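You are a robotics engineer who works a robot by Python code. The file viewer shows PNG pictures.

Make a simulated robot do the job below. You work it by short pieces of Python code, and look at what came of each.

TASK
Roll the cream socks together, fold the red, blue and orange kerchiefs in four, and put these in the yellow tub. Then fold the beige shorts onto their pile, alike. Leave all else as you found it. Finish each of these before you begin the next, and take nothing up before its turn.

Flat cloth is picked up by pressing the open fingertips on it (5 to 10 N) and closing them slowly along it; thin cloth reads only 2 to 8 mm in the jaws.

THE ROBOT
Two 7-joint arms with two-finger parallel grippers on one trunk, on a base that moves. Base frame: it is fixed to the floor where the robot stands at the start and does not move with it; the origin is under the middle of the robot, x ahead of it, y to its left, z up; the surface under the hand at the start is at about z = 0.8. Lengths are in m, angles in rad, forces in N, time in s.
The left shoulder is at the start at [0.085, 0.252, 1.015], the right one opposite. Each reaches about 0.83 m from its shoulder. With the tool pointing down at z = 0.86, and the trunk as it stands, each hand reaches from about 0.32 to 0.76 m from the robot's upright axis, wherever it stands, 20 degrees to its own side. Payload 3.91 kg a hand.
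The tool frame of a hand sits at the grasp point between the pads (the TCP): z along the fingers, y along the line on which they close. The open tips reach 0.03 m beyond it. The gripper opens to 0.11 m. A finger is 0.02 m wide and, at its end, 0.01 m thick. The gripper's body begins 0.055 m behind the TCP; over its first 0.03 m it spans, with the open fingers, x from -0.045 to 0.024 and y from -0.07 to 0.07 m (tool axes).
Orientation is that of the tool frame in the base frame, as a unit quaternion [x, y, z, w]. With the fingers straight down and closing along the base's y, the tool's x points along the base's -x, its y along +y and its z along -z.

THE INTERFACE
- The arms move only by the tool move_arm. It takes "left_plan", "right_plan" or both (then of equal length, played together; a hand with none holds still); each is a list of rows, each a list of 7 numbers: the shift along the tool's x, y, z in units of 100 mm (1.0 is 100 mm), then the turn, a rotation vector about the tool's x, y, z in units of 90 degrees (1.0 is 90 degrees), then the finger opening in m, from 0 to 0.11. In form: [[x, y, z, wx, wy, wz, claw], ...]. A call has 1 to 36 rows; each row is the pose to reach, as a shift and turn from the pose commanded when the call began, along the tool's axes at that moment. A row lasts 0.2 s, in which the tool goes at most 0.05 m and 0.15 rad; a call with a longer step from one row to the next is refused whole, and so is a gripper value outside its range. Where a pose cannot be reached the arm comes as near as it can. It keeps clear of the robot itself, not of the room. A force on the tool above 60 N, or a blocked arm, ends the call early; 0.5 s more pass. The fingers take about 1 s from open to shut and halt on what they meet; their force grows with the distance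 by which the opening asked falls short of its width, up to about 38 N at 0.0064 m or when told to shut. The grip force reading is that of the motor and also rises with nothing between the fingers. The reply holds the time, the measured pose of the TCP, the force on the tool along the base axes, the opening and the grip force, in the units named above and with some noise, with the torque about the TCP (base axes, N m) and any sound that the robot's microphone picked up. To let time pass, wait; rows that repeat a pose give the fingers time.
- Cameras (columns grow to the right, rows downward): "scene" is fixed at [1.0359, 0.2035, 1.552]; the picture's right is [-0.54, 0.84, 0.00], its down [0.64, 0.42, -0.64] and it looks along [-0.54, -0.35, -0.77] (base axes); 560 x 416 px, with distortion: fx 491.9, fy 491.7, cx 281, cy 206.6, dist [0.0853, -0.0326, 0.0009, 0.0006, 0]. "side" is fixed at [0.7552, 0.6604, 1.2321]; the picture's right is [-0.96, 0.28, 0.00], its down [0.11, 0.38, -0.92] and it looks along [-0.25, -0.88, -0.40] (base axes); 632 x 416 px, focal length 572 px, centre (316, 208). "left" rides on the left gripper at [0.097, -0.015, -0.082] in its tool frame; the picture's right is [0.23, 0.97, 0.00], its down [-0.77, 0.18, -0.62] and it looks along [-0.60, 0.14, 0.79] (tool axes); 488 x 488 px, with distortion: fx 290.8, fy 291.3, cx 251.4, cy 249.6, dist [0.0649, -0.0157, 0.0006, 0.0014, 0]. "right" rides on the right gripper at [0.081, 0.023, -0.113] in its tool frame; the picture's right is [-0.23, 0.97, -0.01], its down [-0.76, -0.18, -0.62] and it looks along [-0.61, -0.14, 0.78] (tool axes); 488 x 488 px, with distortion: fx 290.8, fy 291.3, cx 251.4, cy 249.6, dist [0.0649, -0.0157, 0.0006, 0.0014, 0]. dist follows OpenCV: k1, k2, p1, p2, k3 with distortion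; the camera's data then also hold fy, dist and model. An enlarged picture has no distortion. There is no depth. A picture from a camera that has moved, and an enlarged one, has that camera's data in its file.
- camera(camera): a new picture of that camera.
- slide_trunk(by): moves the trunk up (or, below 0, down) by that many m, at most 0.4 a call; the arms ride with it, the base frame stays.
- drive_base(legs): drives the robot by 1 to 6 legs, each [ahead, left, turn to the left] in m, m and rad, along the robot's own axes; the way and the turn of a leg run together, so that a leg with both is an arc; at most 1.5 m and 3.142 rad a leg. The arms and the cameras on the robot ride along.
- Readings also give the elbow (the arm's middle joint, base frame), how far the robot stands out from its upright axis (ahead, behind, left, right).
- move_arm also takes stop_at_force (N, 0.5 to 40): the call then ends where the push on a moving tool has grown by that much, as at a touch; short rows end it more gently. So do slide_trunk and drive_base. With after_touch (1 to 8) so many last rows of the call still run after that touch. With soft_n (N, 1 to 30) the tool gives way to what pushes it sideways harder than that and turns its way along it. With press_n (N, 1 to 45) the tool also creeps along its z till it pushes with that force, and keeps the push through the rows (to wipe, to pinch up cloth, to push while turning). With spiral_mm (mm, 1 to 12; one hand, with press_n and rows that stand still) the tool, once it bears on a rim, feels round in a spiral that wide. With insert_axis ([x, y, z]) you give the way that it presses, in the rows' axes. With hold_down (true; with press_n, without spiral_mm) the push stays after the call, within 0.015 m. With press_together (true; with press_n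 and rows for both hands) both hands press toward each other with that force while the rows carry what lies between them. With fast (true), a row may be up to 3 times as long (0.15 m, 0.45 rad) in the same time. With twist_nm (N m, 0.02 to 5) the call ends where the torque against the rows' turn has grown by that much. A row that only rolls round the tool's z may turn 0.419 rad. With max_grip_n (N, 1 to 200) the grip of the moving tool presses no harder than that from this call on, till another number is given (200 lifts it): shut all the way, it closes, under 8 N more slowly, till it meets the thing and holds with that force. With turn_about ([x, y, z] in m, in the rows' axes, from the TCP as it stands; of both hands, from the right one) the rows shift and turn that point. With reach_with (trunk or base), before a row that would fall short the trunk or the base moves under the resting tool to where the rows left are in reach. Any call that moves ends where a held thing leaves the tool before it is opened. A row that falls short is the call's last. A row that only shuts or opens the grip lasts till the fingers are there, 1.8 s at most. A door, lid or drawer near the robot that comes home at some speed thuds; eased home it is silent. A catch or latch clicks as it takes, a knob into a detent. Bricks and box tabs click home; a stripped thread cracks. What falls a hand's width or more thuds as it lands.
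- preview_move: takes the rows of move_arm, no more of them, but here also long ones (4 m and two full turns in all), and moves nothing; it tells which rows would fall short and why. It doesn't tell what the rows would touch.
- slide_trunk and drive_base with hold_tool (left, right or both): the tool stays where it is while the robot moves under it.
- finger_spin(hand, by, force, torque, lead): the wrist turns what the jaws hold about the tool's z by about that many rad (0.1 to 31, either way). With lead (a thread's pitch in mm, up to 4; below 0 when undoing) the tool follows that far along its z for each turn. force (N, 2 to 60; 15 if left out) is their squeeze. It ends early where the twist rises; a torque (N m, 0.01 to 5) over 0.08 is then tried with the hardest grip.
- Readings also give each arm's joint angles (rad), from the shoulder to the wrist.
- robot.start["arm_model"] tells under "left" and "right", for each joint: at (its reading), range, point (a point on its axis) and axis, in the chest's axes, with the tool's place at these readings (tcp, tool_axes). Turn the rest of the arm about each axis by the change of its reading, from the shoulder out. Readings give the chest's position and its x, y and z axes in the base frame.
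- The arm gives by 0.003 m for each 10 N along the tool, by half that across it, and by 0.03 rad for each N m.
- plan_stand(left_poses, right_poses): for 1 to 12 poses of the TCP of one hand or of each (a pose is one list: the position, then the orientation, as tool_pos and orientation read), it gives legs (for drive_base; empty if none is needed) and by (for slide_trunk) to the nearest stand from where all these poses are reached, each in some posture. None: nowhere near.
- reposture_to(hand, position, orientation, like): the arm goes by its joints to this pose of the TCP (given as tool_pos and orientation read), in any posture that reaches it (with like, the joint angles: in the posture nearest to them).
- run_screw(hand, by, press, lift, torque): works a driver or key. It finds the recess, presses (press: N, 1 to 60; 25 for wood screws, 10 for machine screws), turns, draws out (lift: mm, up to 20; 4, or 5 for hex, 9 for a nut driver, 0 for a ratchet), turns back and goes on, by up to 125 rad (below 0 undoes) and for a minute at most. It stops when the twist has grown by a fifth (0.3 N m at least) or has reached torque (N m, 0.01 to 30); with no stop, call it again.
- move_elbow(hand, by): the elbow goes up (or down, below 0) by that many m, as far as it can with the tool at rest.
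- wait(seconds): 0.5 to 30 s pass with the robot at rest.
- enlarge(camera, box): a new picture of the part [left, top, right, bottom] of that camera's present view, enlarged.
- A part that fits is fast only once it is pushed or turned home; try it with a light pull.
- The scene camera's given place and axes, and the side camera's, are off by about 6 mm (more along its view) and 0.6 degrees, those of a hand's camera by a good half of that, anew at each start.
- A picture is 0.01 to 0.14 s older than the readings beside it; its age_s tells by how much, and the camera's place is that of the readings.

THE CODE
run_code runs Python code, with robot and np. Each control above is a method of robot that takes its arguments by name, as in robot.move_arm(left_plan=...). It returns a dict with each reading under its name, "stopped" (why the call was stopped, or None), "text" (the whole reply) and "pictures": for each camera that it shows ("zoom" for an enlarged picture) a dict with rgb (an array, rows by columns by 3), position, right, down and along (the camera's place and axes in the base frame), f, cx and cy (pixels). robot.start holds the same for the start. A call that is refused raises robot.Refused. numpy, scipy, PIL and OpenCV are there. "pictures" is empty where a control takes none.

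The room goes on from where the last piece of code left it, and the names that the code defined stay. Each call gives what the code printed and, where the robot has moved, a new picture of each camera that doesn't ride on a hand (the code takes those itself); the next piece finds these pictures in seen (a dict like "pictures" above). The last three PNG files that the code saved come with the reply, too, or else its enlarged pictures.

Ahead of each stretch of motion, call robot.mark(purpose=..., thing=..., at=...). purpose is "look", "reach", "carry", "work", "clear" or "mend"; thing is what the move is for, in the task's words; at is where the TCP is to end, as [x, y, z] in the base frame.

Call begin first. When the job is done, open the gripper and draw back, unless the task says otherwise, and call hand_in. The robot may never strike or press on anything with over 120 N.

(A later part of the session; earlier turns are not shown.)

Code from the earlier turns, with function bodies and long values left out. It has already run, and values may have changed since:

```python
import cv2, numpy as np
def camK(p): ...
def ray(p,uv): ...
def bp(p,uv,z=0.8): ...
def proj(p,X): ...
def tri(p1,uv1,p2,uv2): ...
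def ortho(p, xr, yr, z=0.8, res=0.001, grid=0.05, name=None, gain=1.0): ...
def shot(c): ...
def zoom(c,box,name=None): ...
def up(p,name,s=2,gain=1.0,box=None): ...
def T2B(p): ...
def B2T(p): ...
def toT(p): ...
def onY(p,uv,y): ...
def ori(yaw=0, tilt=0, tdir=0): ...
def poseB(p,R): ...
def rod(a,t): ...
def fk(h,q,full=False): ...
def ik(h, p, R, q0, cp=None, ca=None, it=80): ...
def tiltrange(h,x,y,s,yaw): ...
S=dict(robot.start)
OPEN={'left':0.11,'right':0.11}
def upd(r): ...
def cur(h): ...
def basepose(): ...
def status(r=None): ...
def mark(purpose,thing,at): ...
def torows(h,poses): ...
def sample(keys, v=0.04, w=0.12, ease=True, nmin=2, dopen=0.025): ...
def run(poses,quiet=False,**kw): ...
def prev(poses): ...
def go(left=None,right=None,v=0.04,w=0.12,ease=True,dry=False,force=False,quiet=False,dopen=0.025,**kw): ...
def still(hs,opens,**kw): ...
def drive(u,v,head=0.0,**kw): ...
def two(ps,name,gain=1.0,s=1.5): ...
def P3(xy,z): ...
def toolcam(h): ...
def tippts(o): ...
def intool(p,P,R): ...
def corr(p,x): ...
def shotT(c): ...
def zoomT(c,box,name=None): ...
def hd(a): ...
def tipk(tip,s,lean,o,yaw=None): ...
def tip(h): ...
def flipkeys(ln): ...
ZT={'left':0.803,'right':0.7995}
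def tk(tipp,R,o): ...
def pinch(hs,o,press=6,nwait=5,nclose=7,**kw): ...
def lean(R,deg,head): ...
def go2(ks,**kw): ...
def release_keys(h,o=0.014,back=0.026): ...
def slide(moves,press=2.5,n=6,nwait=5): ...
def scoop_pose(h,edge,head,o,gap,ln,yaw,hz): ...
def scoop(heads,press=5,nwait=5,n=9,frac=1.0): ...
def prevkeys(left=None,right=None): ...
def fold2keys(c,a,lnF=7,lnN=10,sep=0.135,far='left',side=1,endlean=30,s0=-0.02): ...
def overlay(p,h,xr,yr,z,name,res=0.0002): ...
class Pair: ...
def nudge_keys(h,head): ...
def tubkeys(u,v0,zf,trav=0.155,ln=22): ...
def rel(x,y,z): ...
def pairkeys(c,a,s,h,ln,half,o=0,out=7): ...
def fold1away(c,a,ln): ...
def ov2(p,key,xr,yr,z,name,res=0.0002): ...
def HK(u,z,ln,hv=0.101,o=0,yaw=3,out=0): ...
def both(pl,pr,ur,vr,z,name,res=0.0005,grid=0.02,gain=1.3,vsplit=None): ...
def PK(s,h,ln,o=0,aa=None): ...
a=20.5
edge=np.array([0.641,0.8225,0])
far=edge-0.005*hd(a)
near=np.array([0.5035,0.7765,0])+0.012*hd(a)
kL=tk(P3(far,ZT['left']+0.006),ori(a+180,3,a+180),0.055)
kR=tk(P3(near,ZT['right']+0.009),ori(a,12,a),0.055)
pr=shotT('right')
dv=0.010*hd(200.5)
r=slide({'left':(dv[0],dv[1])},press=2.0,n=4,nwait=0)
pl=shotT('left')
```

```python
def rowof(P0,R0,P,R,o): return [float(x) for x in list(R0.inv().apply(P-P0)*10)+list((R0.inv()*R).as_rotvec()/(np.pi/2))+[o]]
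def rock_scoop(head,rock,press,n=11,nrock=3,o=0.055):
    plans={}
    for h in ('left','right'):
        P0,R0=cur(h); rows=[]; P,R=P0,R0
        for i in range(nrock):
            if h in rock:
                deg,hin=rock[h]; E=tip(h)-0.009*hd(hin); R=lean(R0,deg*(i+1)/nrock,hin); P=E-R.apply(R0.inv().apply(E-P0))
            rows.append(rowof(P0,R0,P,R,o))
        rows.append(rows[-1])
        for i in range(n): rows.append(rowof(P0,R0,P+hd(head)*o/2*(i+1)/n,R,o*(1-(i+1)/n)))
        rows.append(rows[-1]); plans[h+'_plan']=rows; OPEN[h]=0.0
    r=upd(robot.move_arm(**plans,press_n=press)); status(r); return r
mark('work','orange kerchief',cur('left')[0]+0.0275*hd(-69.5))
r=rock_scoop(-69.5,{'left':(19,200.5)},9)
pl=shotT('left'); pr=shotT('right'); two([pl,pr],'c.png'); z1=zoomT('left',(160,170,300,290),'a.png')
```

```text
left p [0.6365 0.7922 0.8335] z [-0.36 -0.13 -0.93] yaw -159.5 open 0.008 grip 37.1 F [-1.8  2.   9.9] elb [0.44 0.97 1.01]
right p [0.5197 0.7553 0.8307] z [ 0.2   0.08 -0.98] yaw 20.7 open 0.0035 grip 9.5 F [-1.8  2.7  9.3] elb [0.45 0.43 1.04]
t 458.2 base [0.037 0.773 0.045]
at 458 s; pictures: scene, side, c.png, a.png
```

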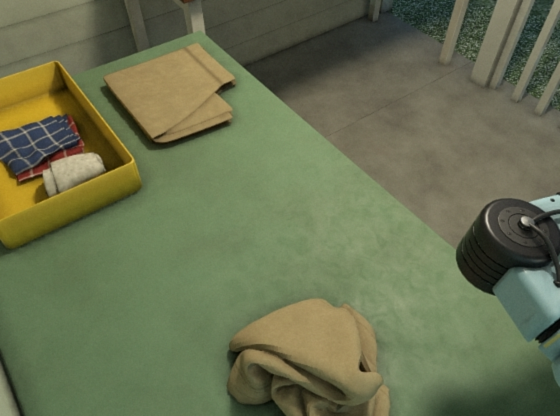

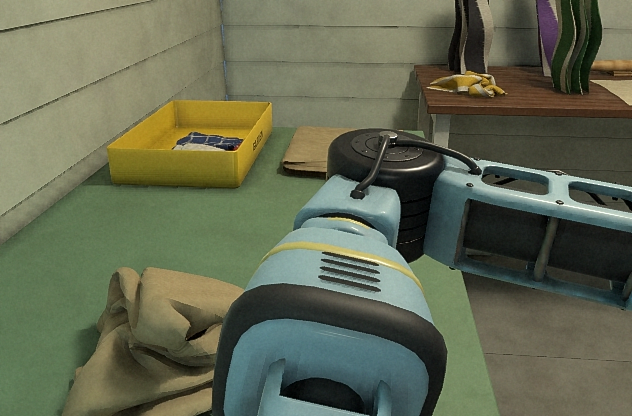

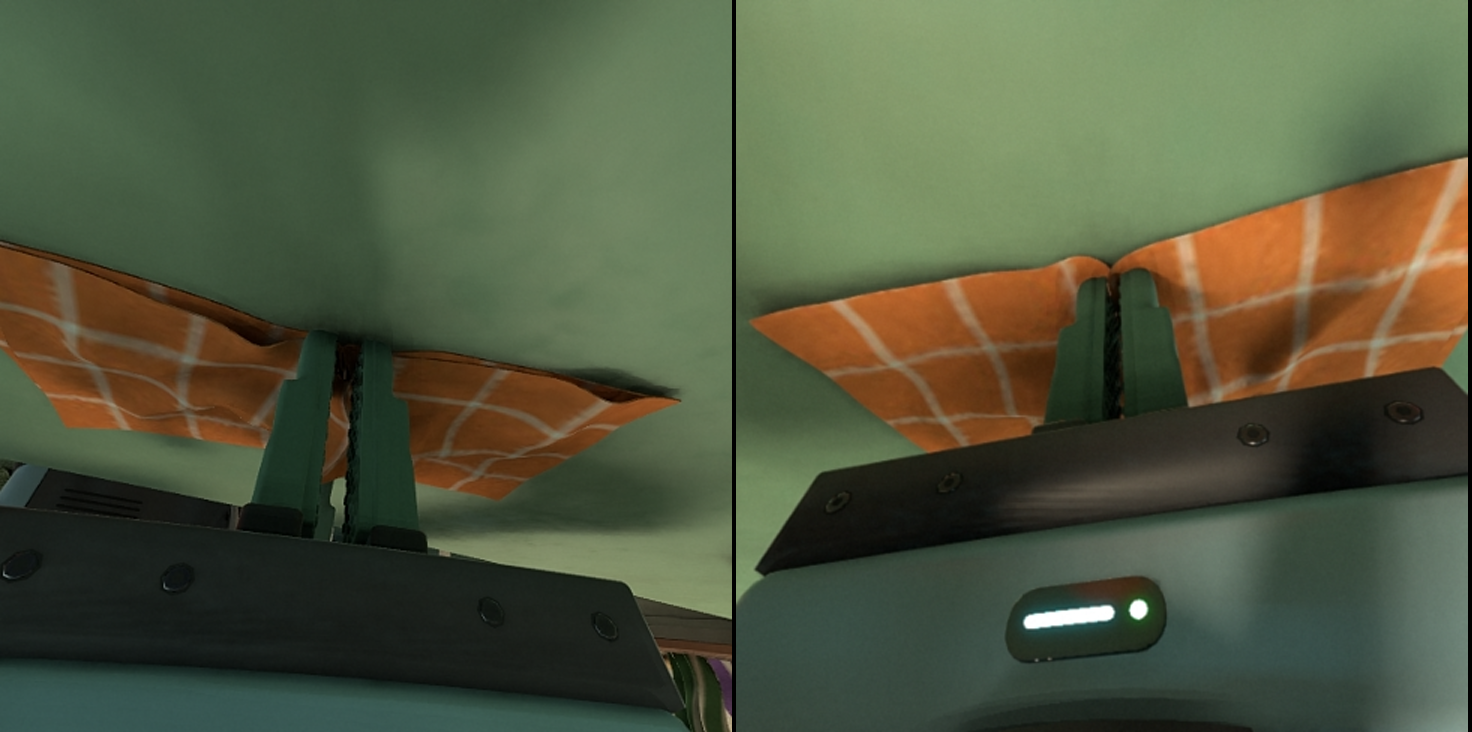

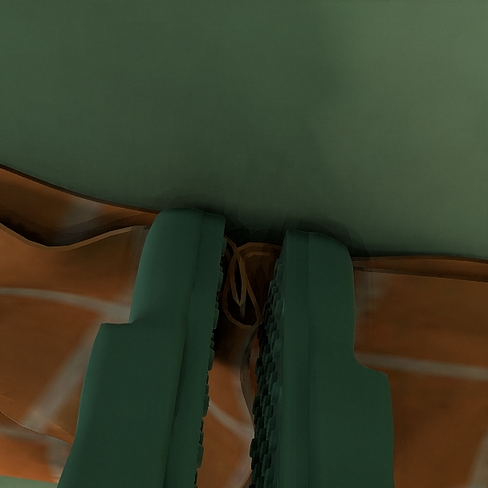

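```python
head=110.5; PP=Pair(head); print(np.linalg.norm(PP.t['left']-PP.t['right']))
pu=0.008
s0=-0.055
full=[PP.k(-0.01,0.03,0,pull=pu*0.6),PP.k(-0.032,0.085,0,pull=pu),PP.k(s0,0.148,0,pull=pu),PP.k(s0+0.048,0.108,19,pull=pu),PP.k(s0+0.142,0.008,18,pull=pu),PP.k(s0+0.17,0.04,10,pull=pu)]
print(go(left=[k[0] for k in full],right=[k[1] for k in full],dry=True,v=0.02))
mark('work','orange kerchief',full[1][1][0])
go2(full[:2],v=0.025)
pl=shotT('left'); pr=shotT('right'); two([pl,pr],'c.png')
```

```text
0.10478999964563872
22 rows; preview: left hand would fall short: row 3, 4, 5, 6, 7, 8, 9, 10 (row 3: the arm would meet the robot's body; short by 0.014 m and 0.0 rad; another posture of the arm reaches the last pose; with reach_with the robot looks for a place from which the rows are in reach)
False
6 rows; preview: left hand would fall short: row 3, 4, 5, 6 (row 3: the arm would meet the robot's body; short by 0.014 m and 0.0 rad; no clear posture reaches the last pose from here; it does with the base 0.1 m ahead and 0.0 to the left; it does with the tool turned by [0.0, -0.524, 0.0] rad about the base axes; with reach_with the robot looks for a place from which the rows are in reach)
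Traceback (most recent call last):
  File "code139", line 7, in <module>
    go2(full[:2],v=0.025)
    ~~~^^^^^^^^^^^^^^^^^^
  File "code48", line 6, in go2
    def go2(ks,**kw): return go(left=[k[0] for k in ks],right=[k[1] for k in ks],**kw)
                             ~~^^^^^^^^^^^^^^^^^^^^^^^^^^^^^^^^^^^^^^^^^^^^^^^^^^^^^^^
  File "code8", line 67, in go
    if not ok and not force: raise RuntimeError('would fall short')
                             ^^^^^^^^^^^^^^^^^^^^^^^^^^^^^^^^^^^^^^
RuntimeError: would fall short
at 458 s; pictures: scene, side
```

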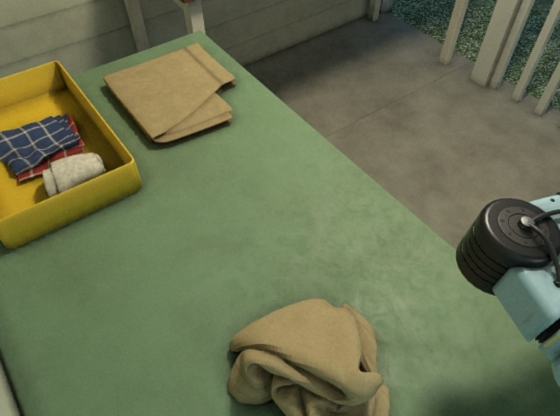

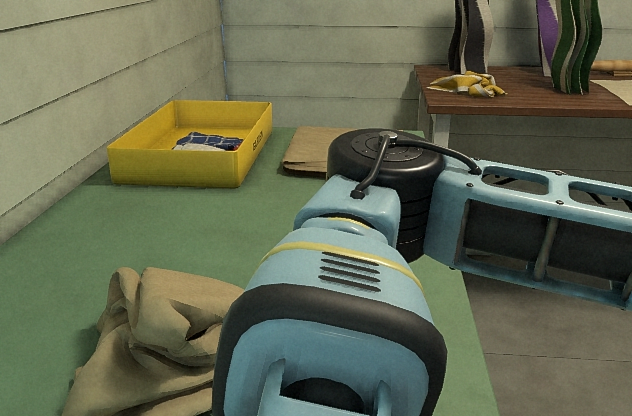

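```python
RL0=PP.R['left']
def PKk(dist,h,ln,un,sd,pu):
    PP.R['left']=lean(RL0,un,20.5); return PP.k(dist,h,ln,side=sd,pull=pu)
pu=0.010; found=None
for s0,un,sd in ((-0.04,10,0),(-0.025,10,0),(-0.025,10,-0.02),(-0.01,10,-0.02),(-0.04,16,0)):
    full=[PKk(s0*0.15,0.03,0,un*0.5,sd*0.2,pu*0.6),PKk(s0*0.6,0.085,0,un,sd*0.6,pu),PKk(s0,0.148,0,un,sd,pu),PKk(s0+0.012,0.132,14,un,sd,pu),PKk(s0+0.048,0.108,19,un,sd,pu),PKk(s0+0.094,0.06,20,un,sd,pu),PKk(s0+0.142,0.009,18,un,sd,pu),PKk(s0+0.168,0.04,8,un,sd,pu)]
    ok=go(left=[k[0] for k in full],right=[k[1] for k in full],dry=True,v=0.02); print(s0,un,sd,ok)
    if ok: found=full; break
if found:
    mark('work','orange kerchief',full[1][1][0])
    go2(full[:2],v=0.025)
    pl=shotT('left'); pr=shotT('right'); two([pl,pr],'c.png')
```

```text
23 rows; preview: left hand would fall short: row 6, 7, 8, 9 (row 6: the arm would meet the robot's body; short by 0.006 m and 0.0 rad; another posture of the arm reaches the last pose; with reach_with the robot looks for a place from which the rows are in reach)
-0.04 10 0 False
23 rows; preview: left hand would fall short: row 7, 8 (row 7: the arm would meet the robot's body; short by 0.008 m and 0.0 rad; another posture of the arm reaches the last pose; with reach_with the robot looks for a place from which the rows are in reach)
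-0.025 10 0 False
23 rows; preview: left hand would fall short: row 6, 7, 8, 9 (row 6: the arm would meet the robot's body; short by 0.007 m and 0.0 rad; another posture of the arm reaches the last pose; with reach_with the robot looks for a place from which the rows are in reach)
-0.025 10 -0.02 False
23 rows; preview: left hand would fall short: row 7, 8 (row 7: the arm would meet the robot's body; short by 0.009 m and 0.0 rad; another posture of the arm reaches the last pose; with reach_with the robot looks for a place from which the rows are in reach)
-0.01 10 -0.02 False
23 rows; preview: left hand would fall short: row 7, 8, 9 (row 7: the arm would meet the robot's body; short by 0.004 m and 0.0 rad; another posture of the arm reaches the last pose; with reach_with the robot looks for a place from which the rows are in reach)
-0.04 16 0 False
at 458 s; pictures: scene, side
```

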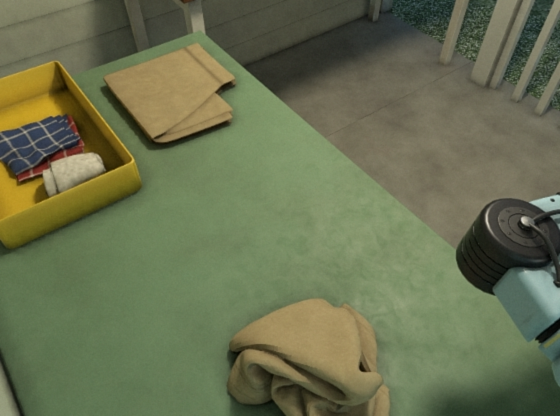

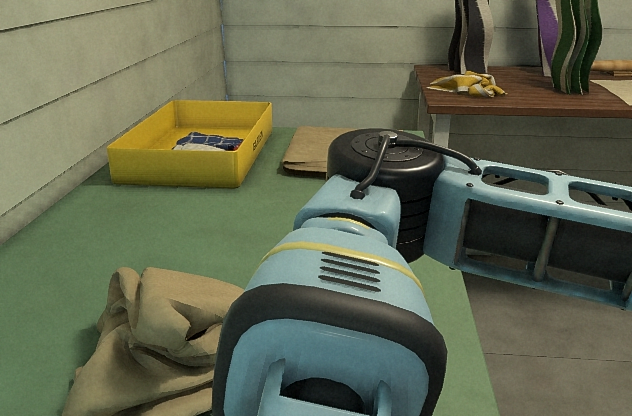

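```python
found=None
for s0,un,sd,l0 in ((-0.045,10,0,10),(-0.045,12,0,15),(-0.035,12,0.0,15),(-0.04,14,0.015,15),(-0.025,14,0,16)):
    full=[PKk(s0*0.15,0.03,l0*0.3,un*0.5,sd*0.2,pu*0.6),PKk(s0*0.6,0.085,l0*0.7,un,sd*0.6,pu),PKk(s0,0.148,l0,un,sd,pu),PKk(s0+0.012,0.132,17,un,sd,pu),PKk(s0+0.048,0.108,19,un,sd,pu),PKk(s0+0.094,0.06,20,un,sd,pu),PKk(s0+0.142,0.009,18,un,sd,pu),PKk(s0+0.168,0.04,8,un,sd,pu)]
    ok=go(left=[k[0] for k in full],right=[k[1] for k in full],dry=True,v=0.02); print(s0,un,sd,l0,ok)
    if ok: found=full; break
if found:
    mark('work','orange kerchief',full[1][1][0])
    go2(full[:2],v=0.025)
    pl=shotT('left'); pr=shotT('right'); two([pl,pr],'c.png')
```

```text
22 rows; preview: every row is in reach
-0.045 10 0 10 True
6 rows; preview: every row is in reach
left p [0.6452 0.7689 0.9146] z [-0.16 -0.18 -0.97] yaw -159.7 open 0.0075 grip 35.9 F [-0.7 -0.6  0.3] elb [0.44 1.   1.06]
right p [0.5251 0.7298 0.911 ] z [ 0.24 -0.04 -0.97] yaw 20.3 open 0.0032 grip 8.4 F [-1.3  0.8  0.2] elb [0.45 0.43 1.09]
t 459.9 base [0.037 0.773 0.045]
at 460 s; pictures: scene, side, c.png
```

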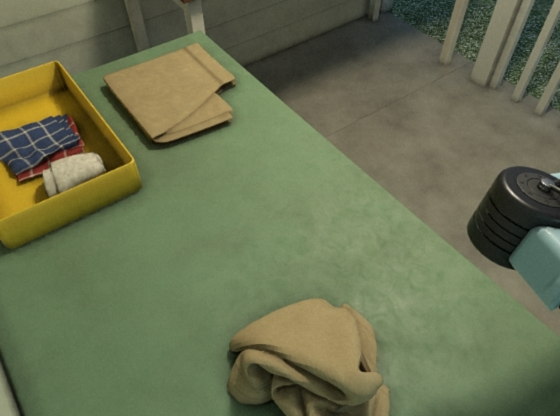

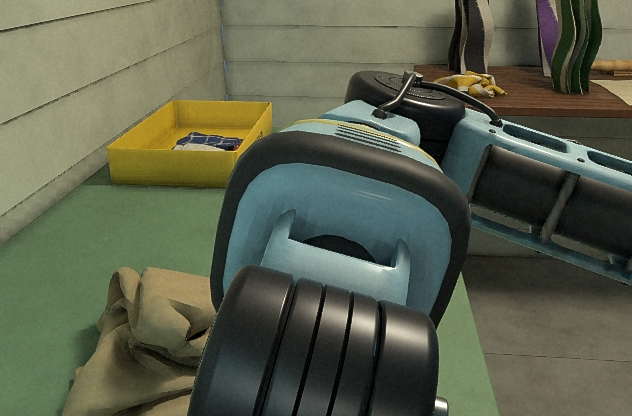

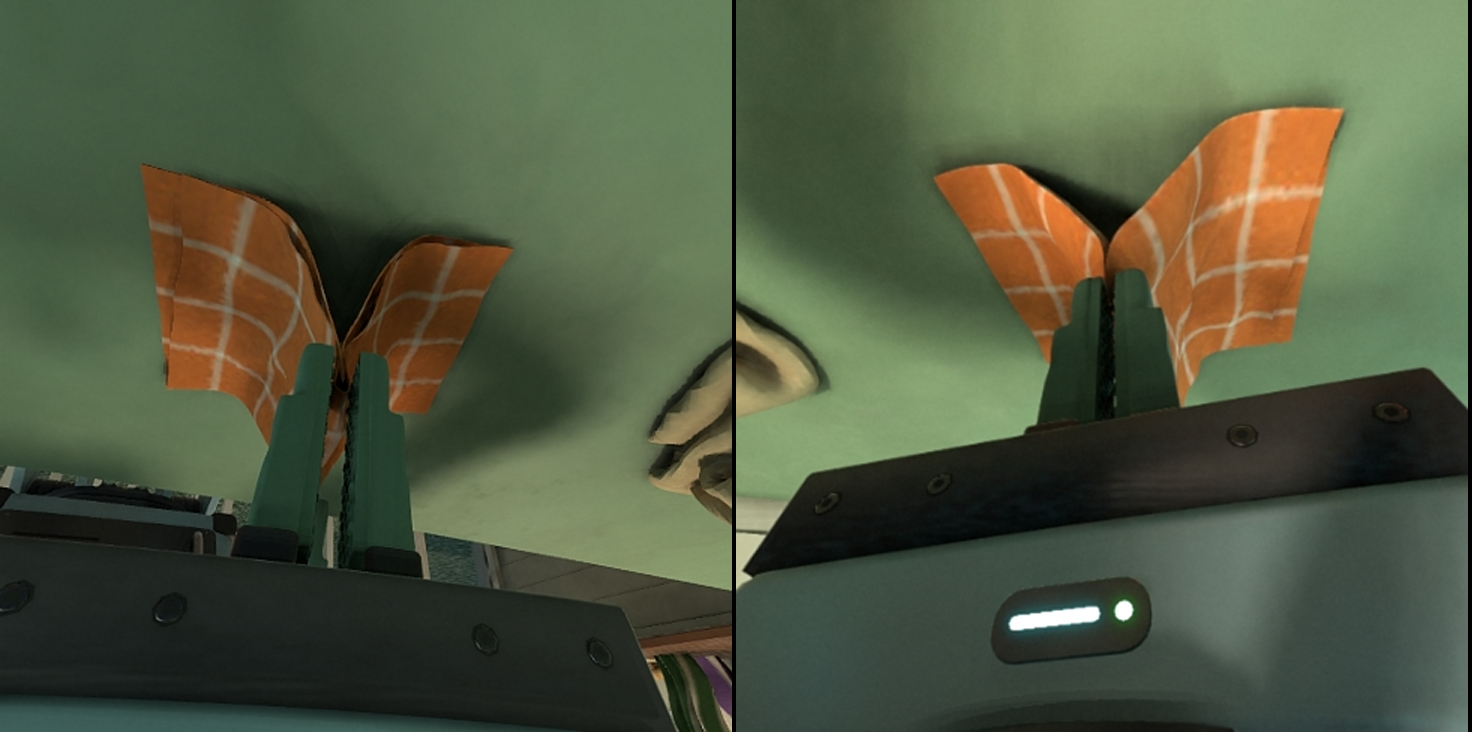

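```python
mark('work','orange kerchief',full[6][1][0])
go2(full[2:7],v=[0.025,0.018,0.018,0.018,0.018])
pl=shotT('left'); pr=shotT('right'); two([pl,pr],'c.png')
print(tip('left'),tip('right'))
```

```text
16 rows; preview: every row is in reach
left p [0.5994 0.8909 0.842 ] z [-0.09 -0.36 -0.93] yaw -159.1 open 0.0075 grip 35.5 F [-0.7 -0.4  0.4] elb [0.41 1.18 1.  ]
right p [0.4767 0.8535 0.8384] z [ 0.31 -0.21 -0.93] yaw 20.9 open 0.0032 grip 9.3 F [-1.1  0.4  1.1] elb [0.46 0.59 1.07]
t 463.4 base [0.037 0.773 0.045]
[0.59671662 0.88009748 0.81416401] [0.48592527 0.84725125 0.81055229]
at 463 s; pictures: scene, side, c.png
```

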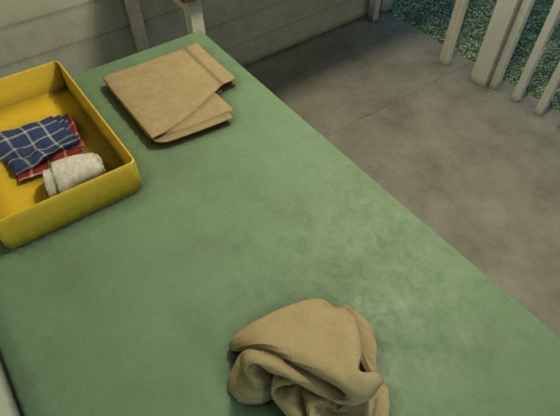

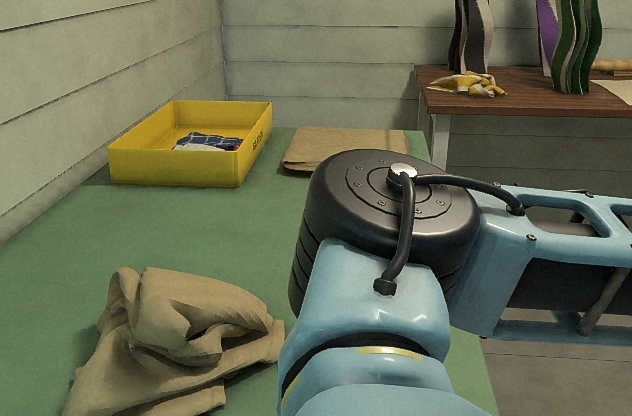

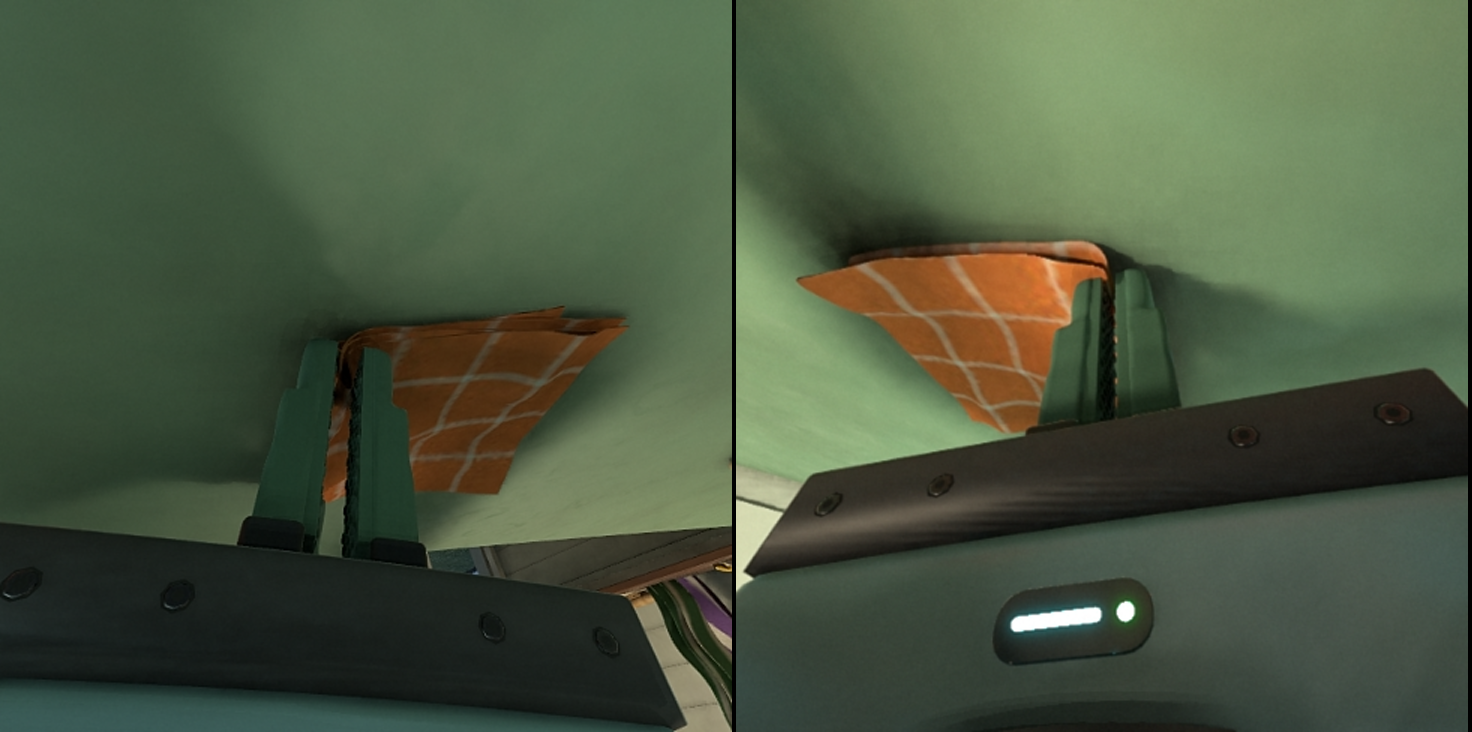

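```python
tl,tr=tip('left'),tip('right'); Rl,Rr=cur('left')[1],cur('right')[1]
d=hd(108); mid=(tl+tr)/2+0.02*d; mid[2]=0; print(mid)
L=[tk(tl+0.014*d+[0,0,0.005],lean(Rl,4,108),0.036), tk(tl+0.028*d+[0,0,0.03],lean(Rl,10,108),0.04), tk((0.57,0.99,0.90),ori(170),0.04), tk((0.51,1.07,0.97),ori(120),0.036)]
R=[tk(tr+0.014*d+[0,0,0.005],lean(Rr,4,108),0.036), tk(tr+0.026*d+[0,0,0.03],lean(Rr,10,108),0.04), tk(P3(mid-0.035*hd(18),0.855),ori(18,4,60),0.038), tk(P3(mid-0.008*d,0.852),ori(17,2,108),0.036)]
mark('reach','orange kerchief',R[-1][0])
go(left=L,right=R,v=[0.015,0.025,0.04,0.04],w=0.13)
pr=shotT('right'); up(pr,'c.png')
overlay(pr,'right',(0.45,0.68),(0.69,0.95),0.806,'a.png',res=0.0004)
```

```text
[0.53514061 0.8826955  0.        ]
16 rows; preview: every row is in reach
left p [0.51   1.0698 1.0004] z [ 0.01  0.   -1.  ] yaw -240.2 open 0.0365 grip 0.1 F [-0.7 -0.5  0.2] elb [0.31 1.29 1.09]
right p [0.5378 0.874  0.8819] z [-0.01  0.03 -1.  ] yaw 16.9 open 0.0365 grip 0.0 F [-0.5  0.4  0.5] elb [0.46 0.57 1.06]
t 467.2 base [0.037 0.773 0.045]
at 467 s; pictures: scene, side, c.png, a.png
```

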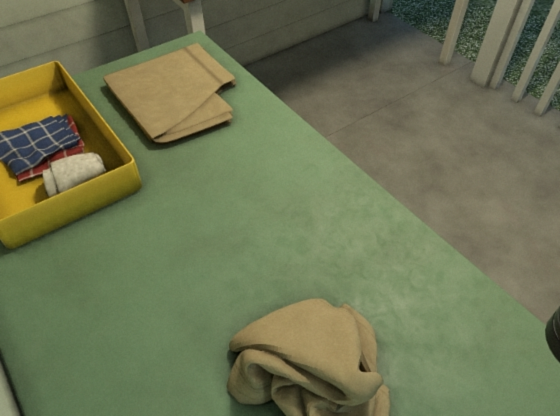

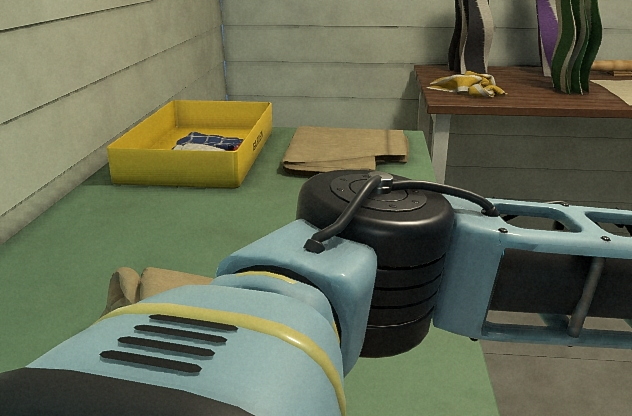

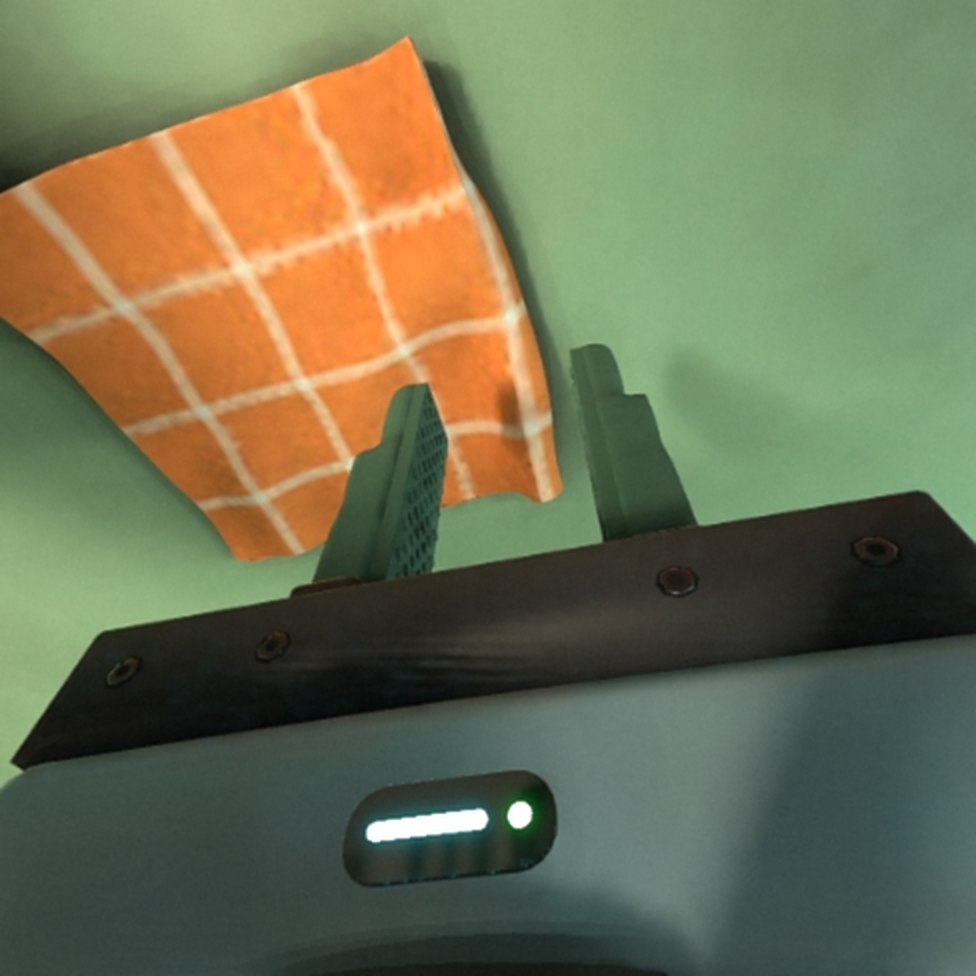

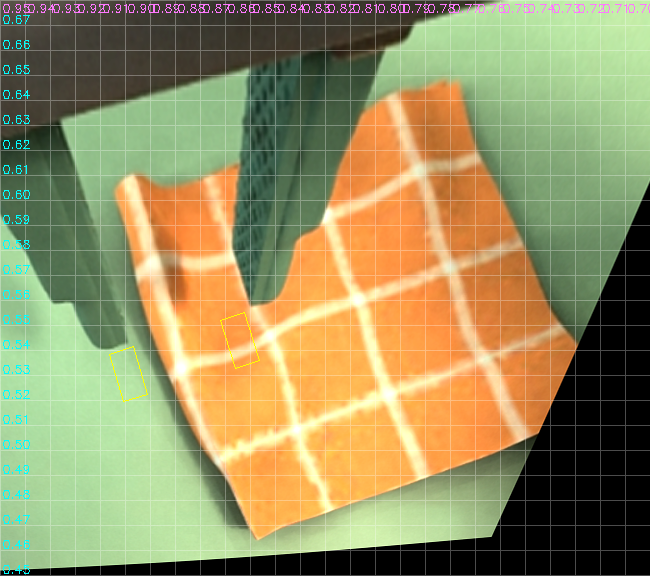

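```python
kk=scoop_pose('right',(0.531,0.8835),-68,0.036,0.008,4,22,0.011)
mark('reach','orange kerchief',kk[0])
go(right=[kk],v=0.02)
r=scoop({'right':112},press=4,nwait=4,n=8)
pr0=shotT('right')
if S['right_opening']>0.0024:
    t=tip('right')
    K_=[tk(t+0.008*hd(-68)+[0,0,0.035],ori(22,2,-68),0),tk(t+0.05*hd(-68)+[0,0,0.12],ori(18),0),tk(t+0.11*hd(-68)+[0,0,0.20],ori(12),0),tk(rel(0.61,-0.27,1.07),ori(2.5),0)]
    mark('carry','orange kerchief',K_[-1][0])
    go(right=K_,v=[0.025,0.035,0.04,0.04])
pr=shotT('right'); two([pr0,pr],'c.png')
```

```text
4 rows; preview: every row is in reach
left p [0.51   1.0698 1.0003] z [ 0.01  0.   -1.  ] yaw -240.1 open 0.0365 grip 0.1 F [-0.9 -0.5  0.1] elb [0.31 1.29 1.09]
right p [0.5342 0.8762 0.8403] z [ 0.02 -0.06 -1.  ] yaw 22.1 open 0.0365 grip 0.1 F [-1.1  0.5  0.7] elb [0.46 0.59 1.04]
t 468.5 base [0.037 0.773 0.045]
left p [0.5099 1.0697 1.0004] z [ 0.01  0.   -1.  ] yaw -240.1 open 0.0365 grip 0.1 F [-0.8 -0.2  0. ] elb [0.31 1.29 1.09]
right p [0.528  0.8922 0.8309] z [ 0.02 -0.07 -1.  ] yaw 22.0 open 0.0018 grip 38.0 F [-0.  -0.5  5.3] elb [0.46 0.6  1.03]
t 471.3 base [0.037 0.773 0.045]
at 471 s; pictures: scene, side, c.png
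```

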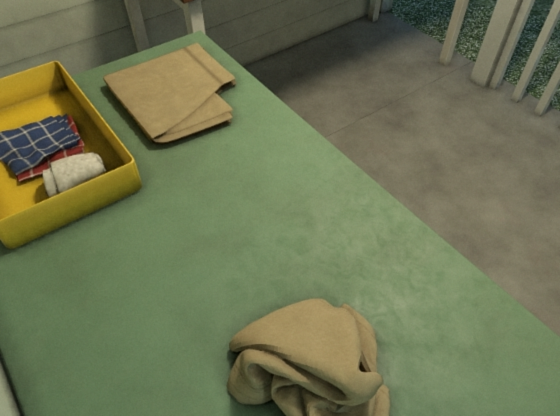

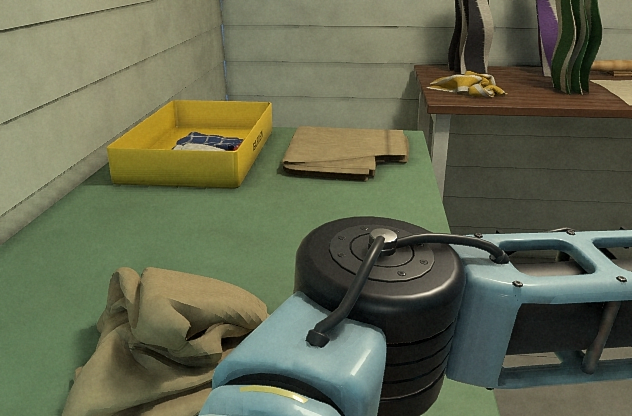

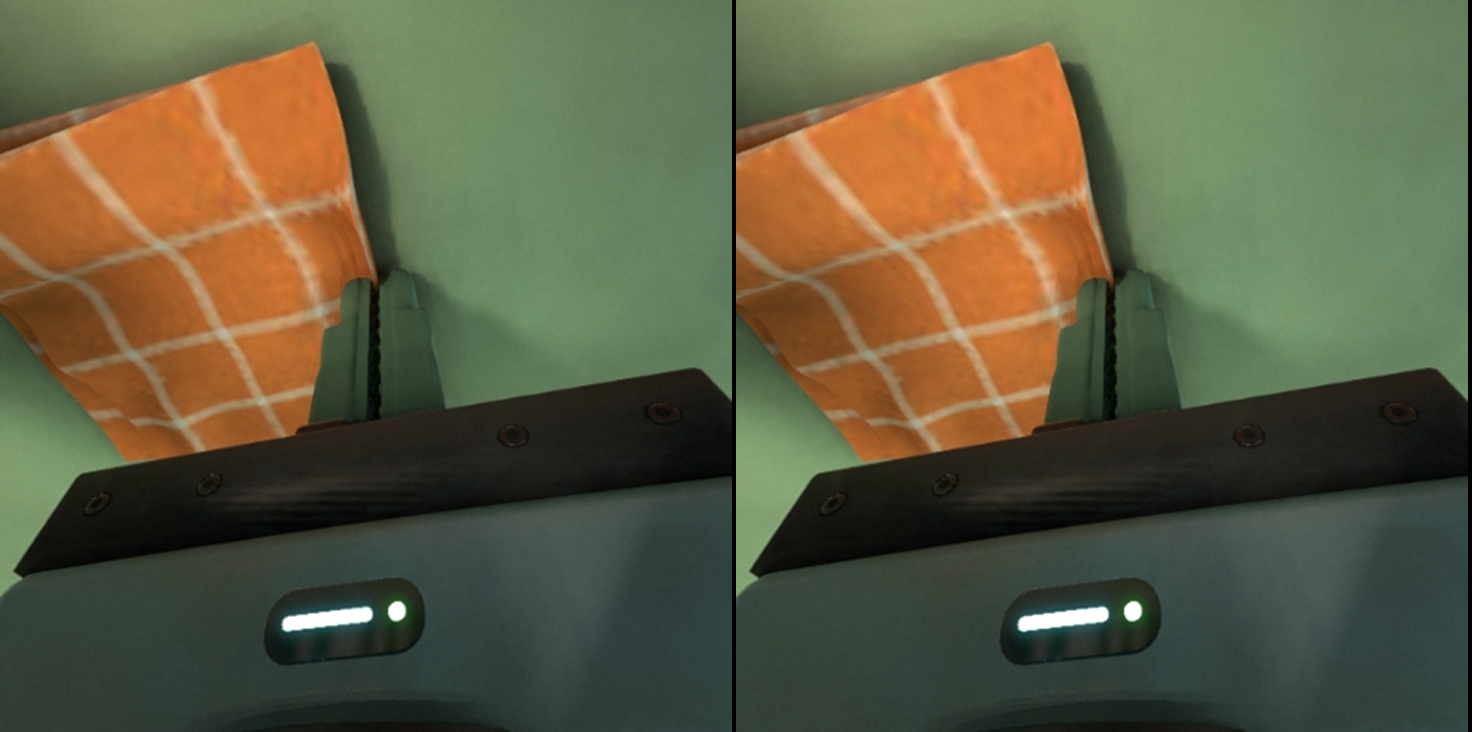

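```python
z1=zoomT('right',(0,170,150,320),'a.png'); z2=zoomT('right',(180,110,320,250),'b.png'); two([z1,z2],'c.png')
ortho(pr,(0.45,0.68),(0.69,0.95),z=0.805,res=0.0003,grid=0.02,name='a.png',gain=1.1)
```

```text
at 471 s; pictures: b.png, c.png, a.png
```

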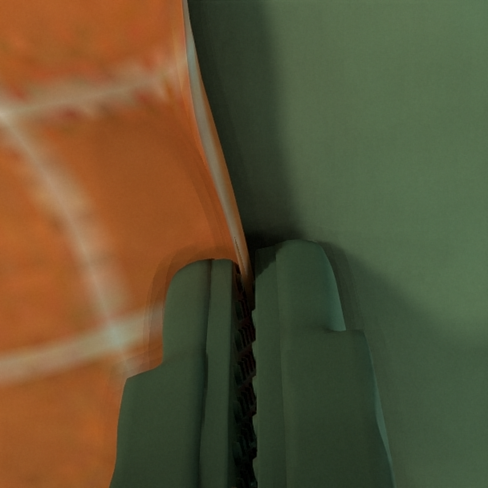

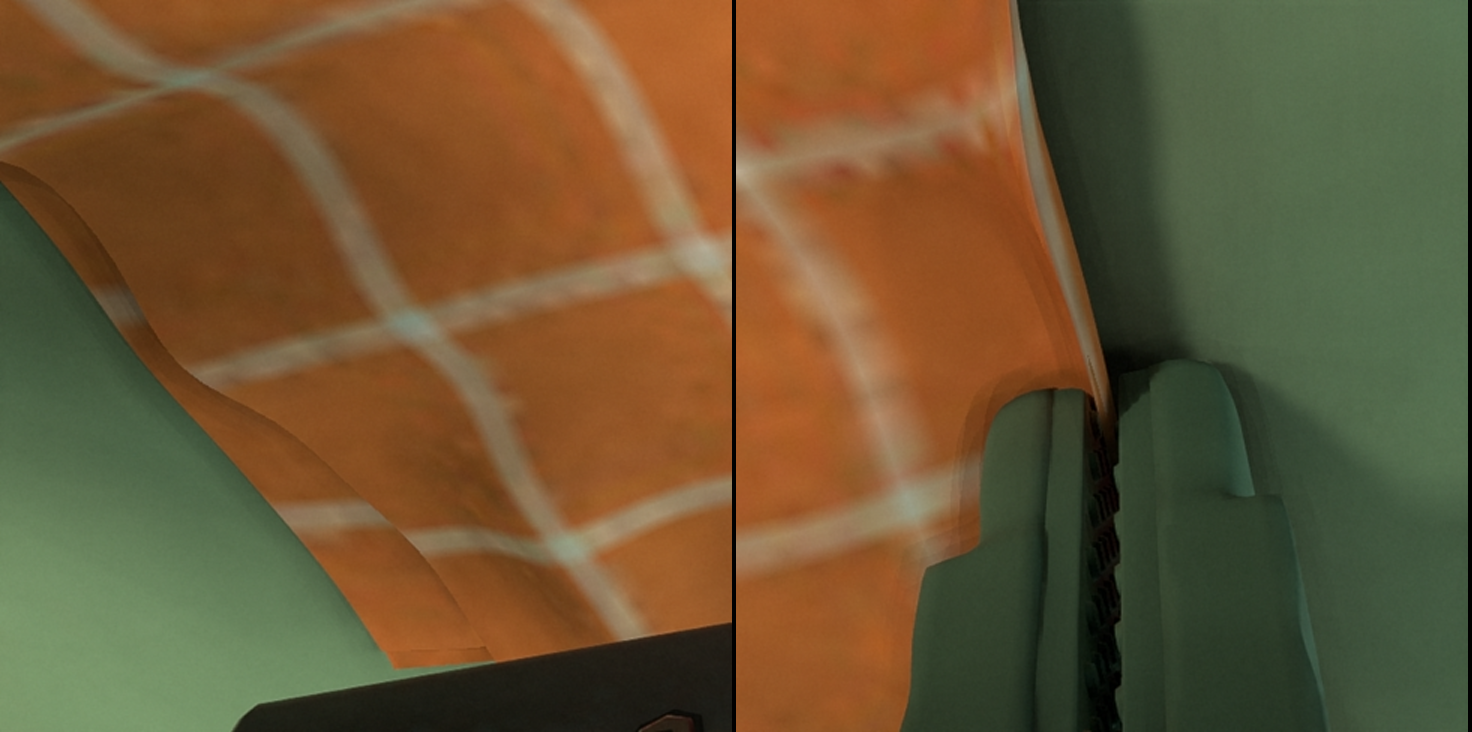

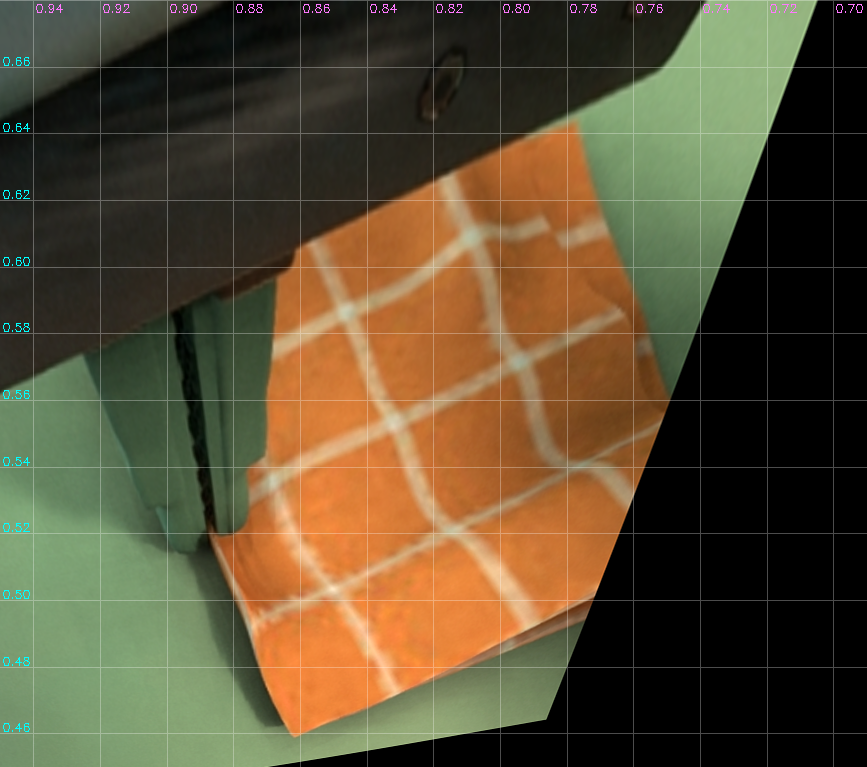

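```python
t=tip('right'); o=0.032; di=hd(-68)
ks=[tk(t+0.003*di+[0,0,0.005],ori(22,3,-68),0.008),tk(P3(t+(o/2-0.001)*di,ZT['right']+0.008),ori(22,1.5,-68),o)]
mark('mend','orange kerchief',cur('right')[0])
go(right=ks,v=0.01)
r=scoop({'right':112},press=9,nwait=3,n=8)
pr=shotT('right'); z2=zoomT('right',(180,110,320,250),'b.png'); two([pr,z2],'c.png')
```

```text
4 rows; preview: every row is in reach
left p [0.51   1.0698 1.0003] z [ 0.01  0.   -1.  ] yaw -240.1 open 0.0365 grip 0.1 F [-0.9 -0.2 -0.1] elb [0.31 1.29 1.09]
right p [0.5333 0.8769 0.8358] z [ 0.01 -0.02 -1.  ] yaw 22.1 open 0.0318 grip 0.0 F [-0.9  0.7  0.9] elb [0.46 0.58 1.03]
t 472.3 base [0.037 0.773 0.045]
left p [0.5096 1.0695 1.0005] z [ 0.01  0.   -1.  ] yaw -240.1 open 0.0365 grip 0.1 F [-1.  -0.3 -0.1] elb [0.31 1.28 1.09]
right p [0.5285 0.8911 0.8302] z [ 0.01 -0.02 -1.  ] yaw 22.0 open 0.0022 grip 8.4 F [-0.5 -1.8  9.8] elb [0.46 0.59 1.03]
t 475.0 base [0.037 0.773 0.045]
at 475 s; pictures: scene, side, b.png, c.png
```

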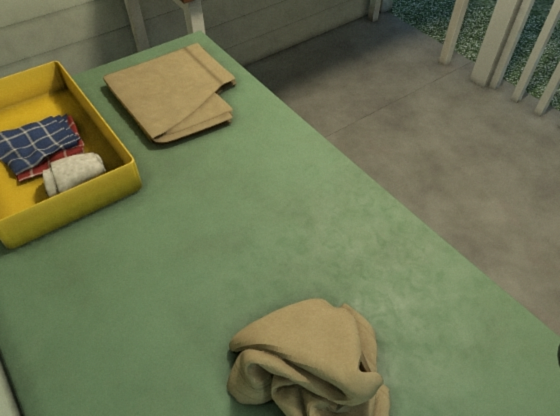

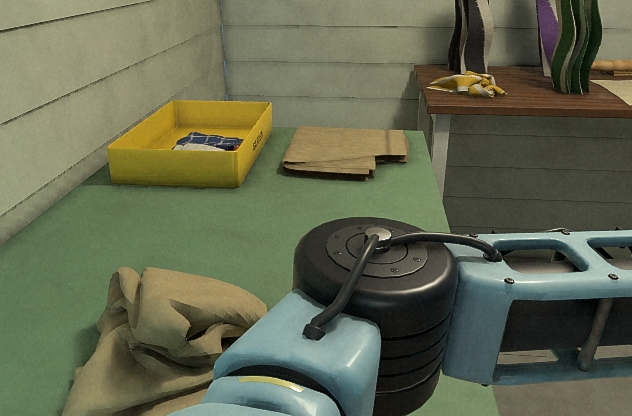

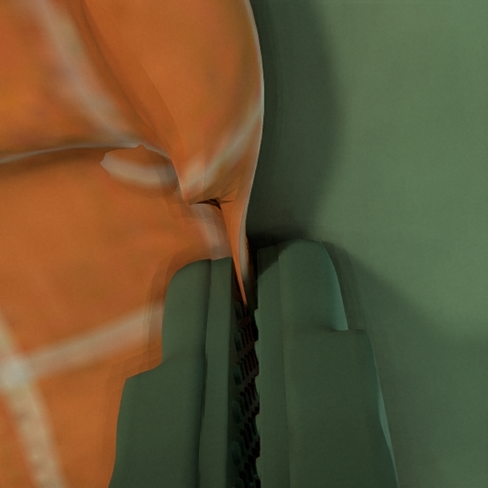

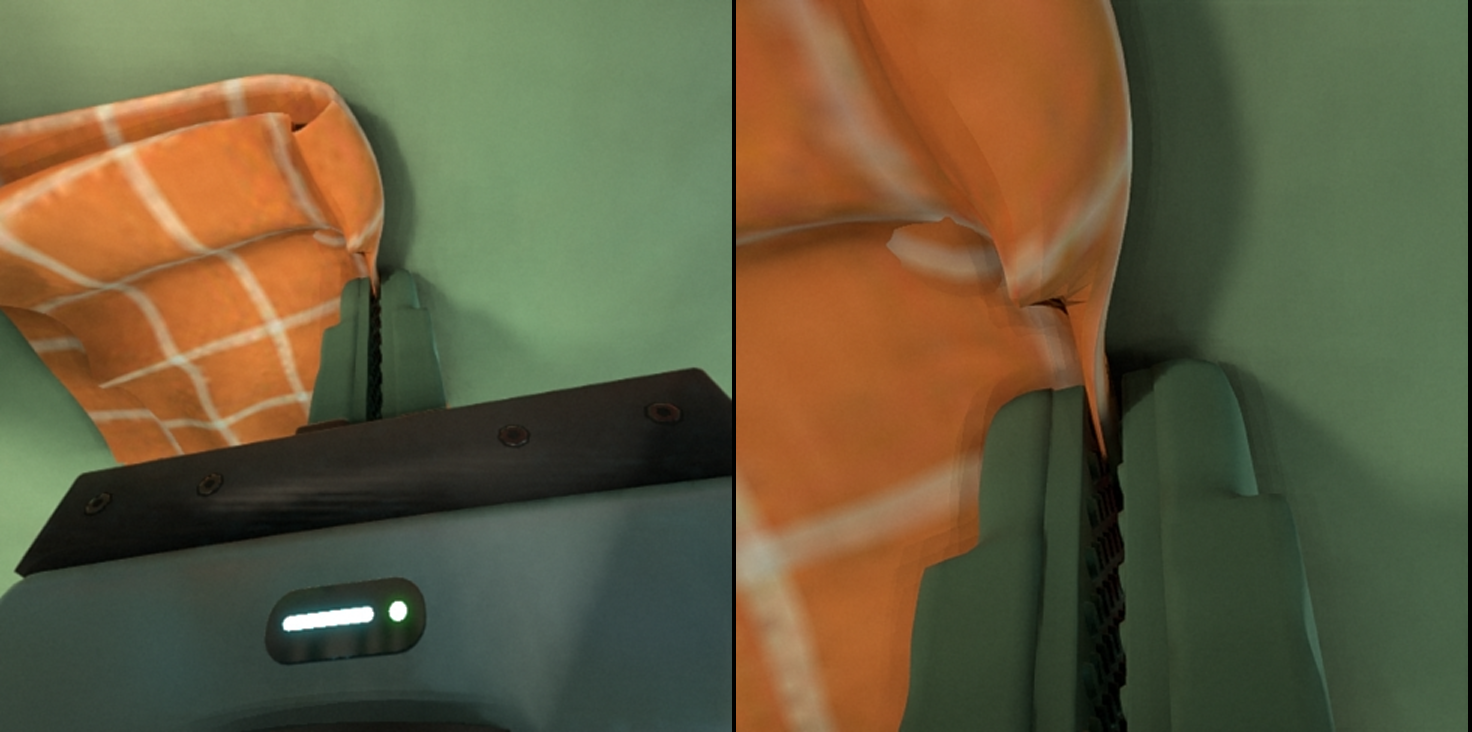

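```python
t=tip('right'); di=hd(-68)
ks=[tk(t+0.002*di+[0,0,0.008],ori(22,1,-68),0.014),tk(t+0.004*di+[0,0,0.045],ori(22),0.022),tk(P3(t+0.05*di+0.008*hd(22),0.862),ori(22),0.045),tk(P3(t+0.09*di+0.012*hd(22),0.85),ori(22),0.06)]
mark('mend','orange kerchief',ks[-1][0])
go(right=ks,v=[0.012,0.025,0.03,0.03])
pr=shotT('right'); up(pr,'c.png')
overlay(pr,'right',(0.45,0.68),(0.70,0.94),0.805,'a.png',res=0.0003)
```

```text
7 rows; preview: every row is in reach
left p [0.51   1.0698 1.0003] z [ 0.01  0.   -1.  ] yaw -240.1 open 0.0365 grip 0.0 F [-1.  -0.4  0.1] elb [0.31 1.29 1.09]
right p [0.5735 0.8114 0.876 ] z [-0.01  0.   -1.  ] yaw 21.9 open 0.0605 grip 0.1 F [-0.9  0.5  0.8] elb [0.47 0.52 1.05]
t 476.9 base [0.037 0.773 0.045]
at 477 s; pictures: scene, side, c.png, a.png
```

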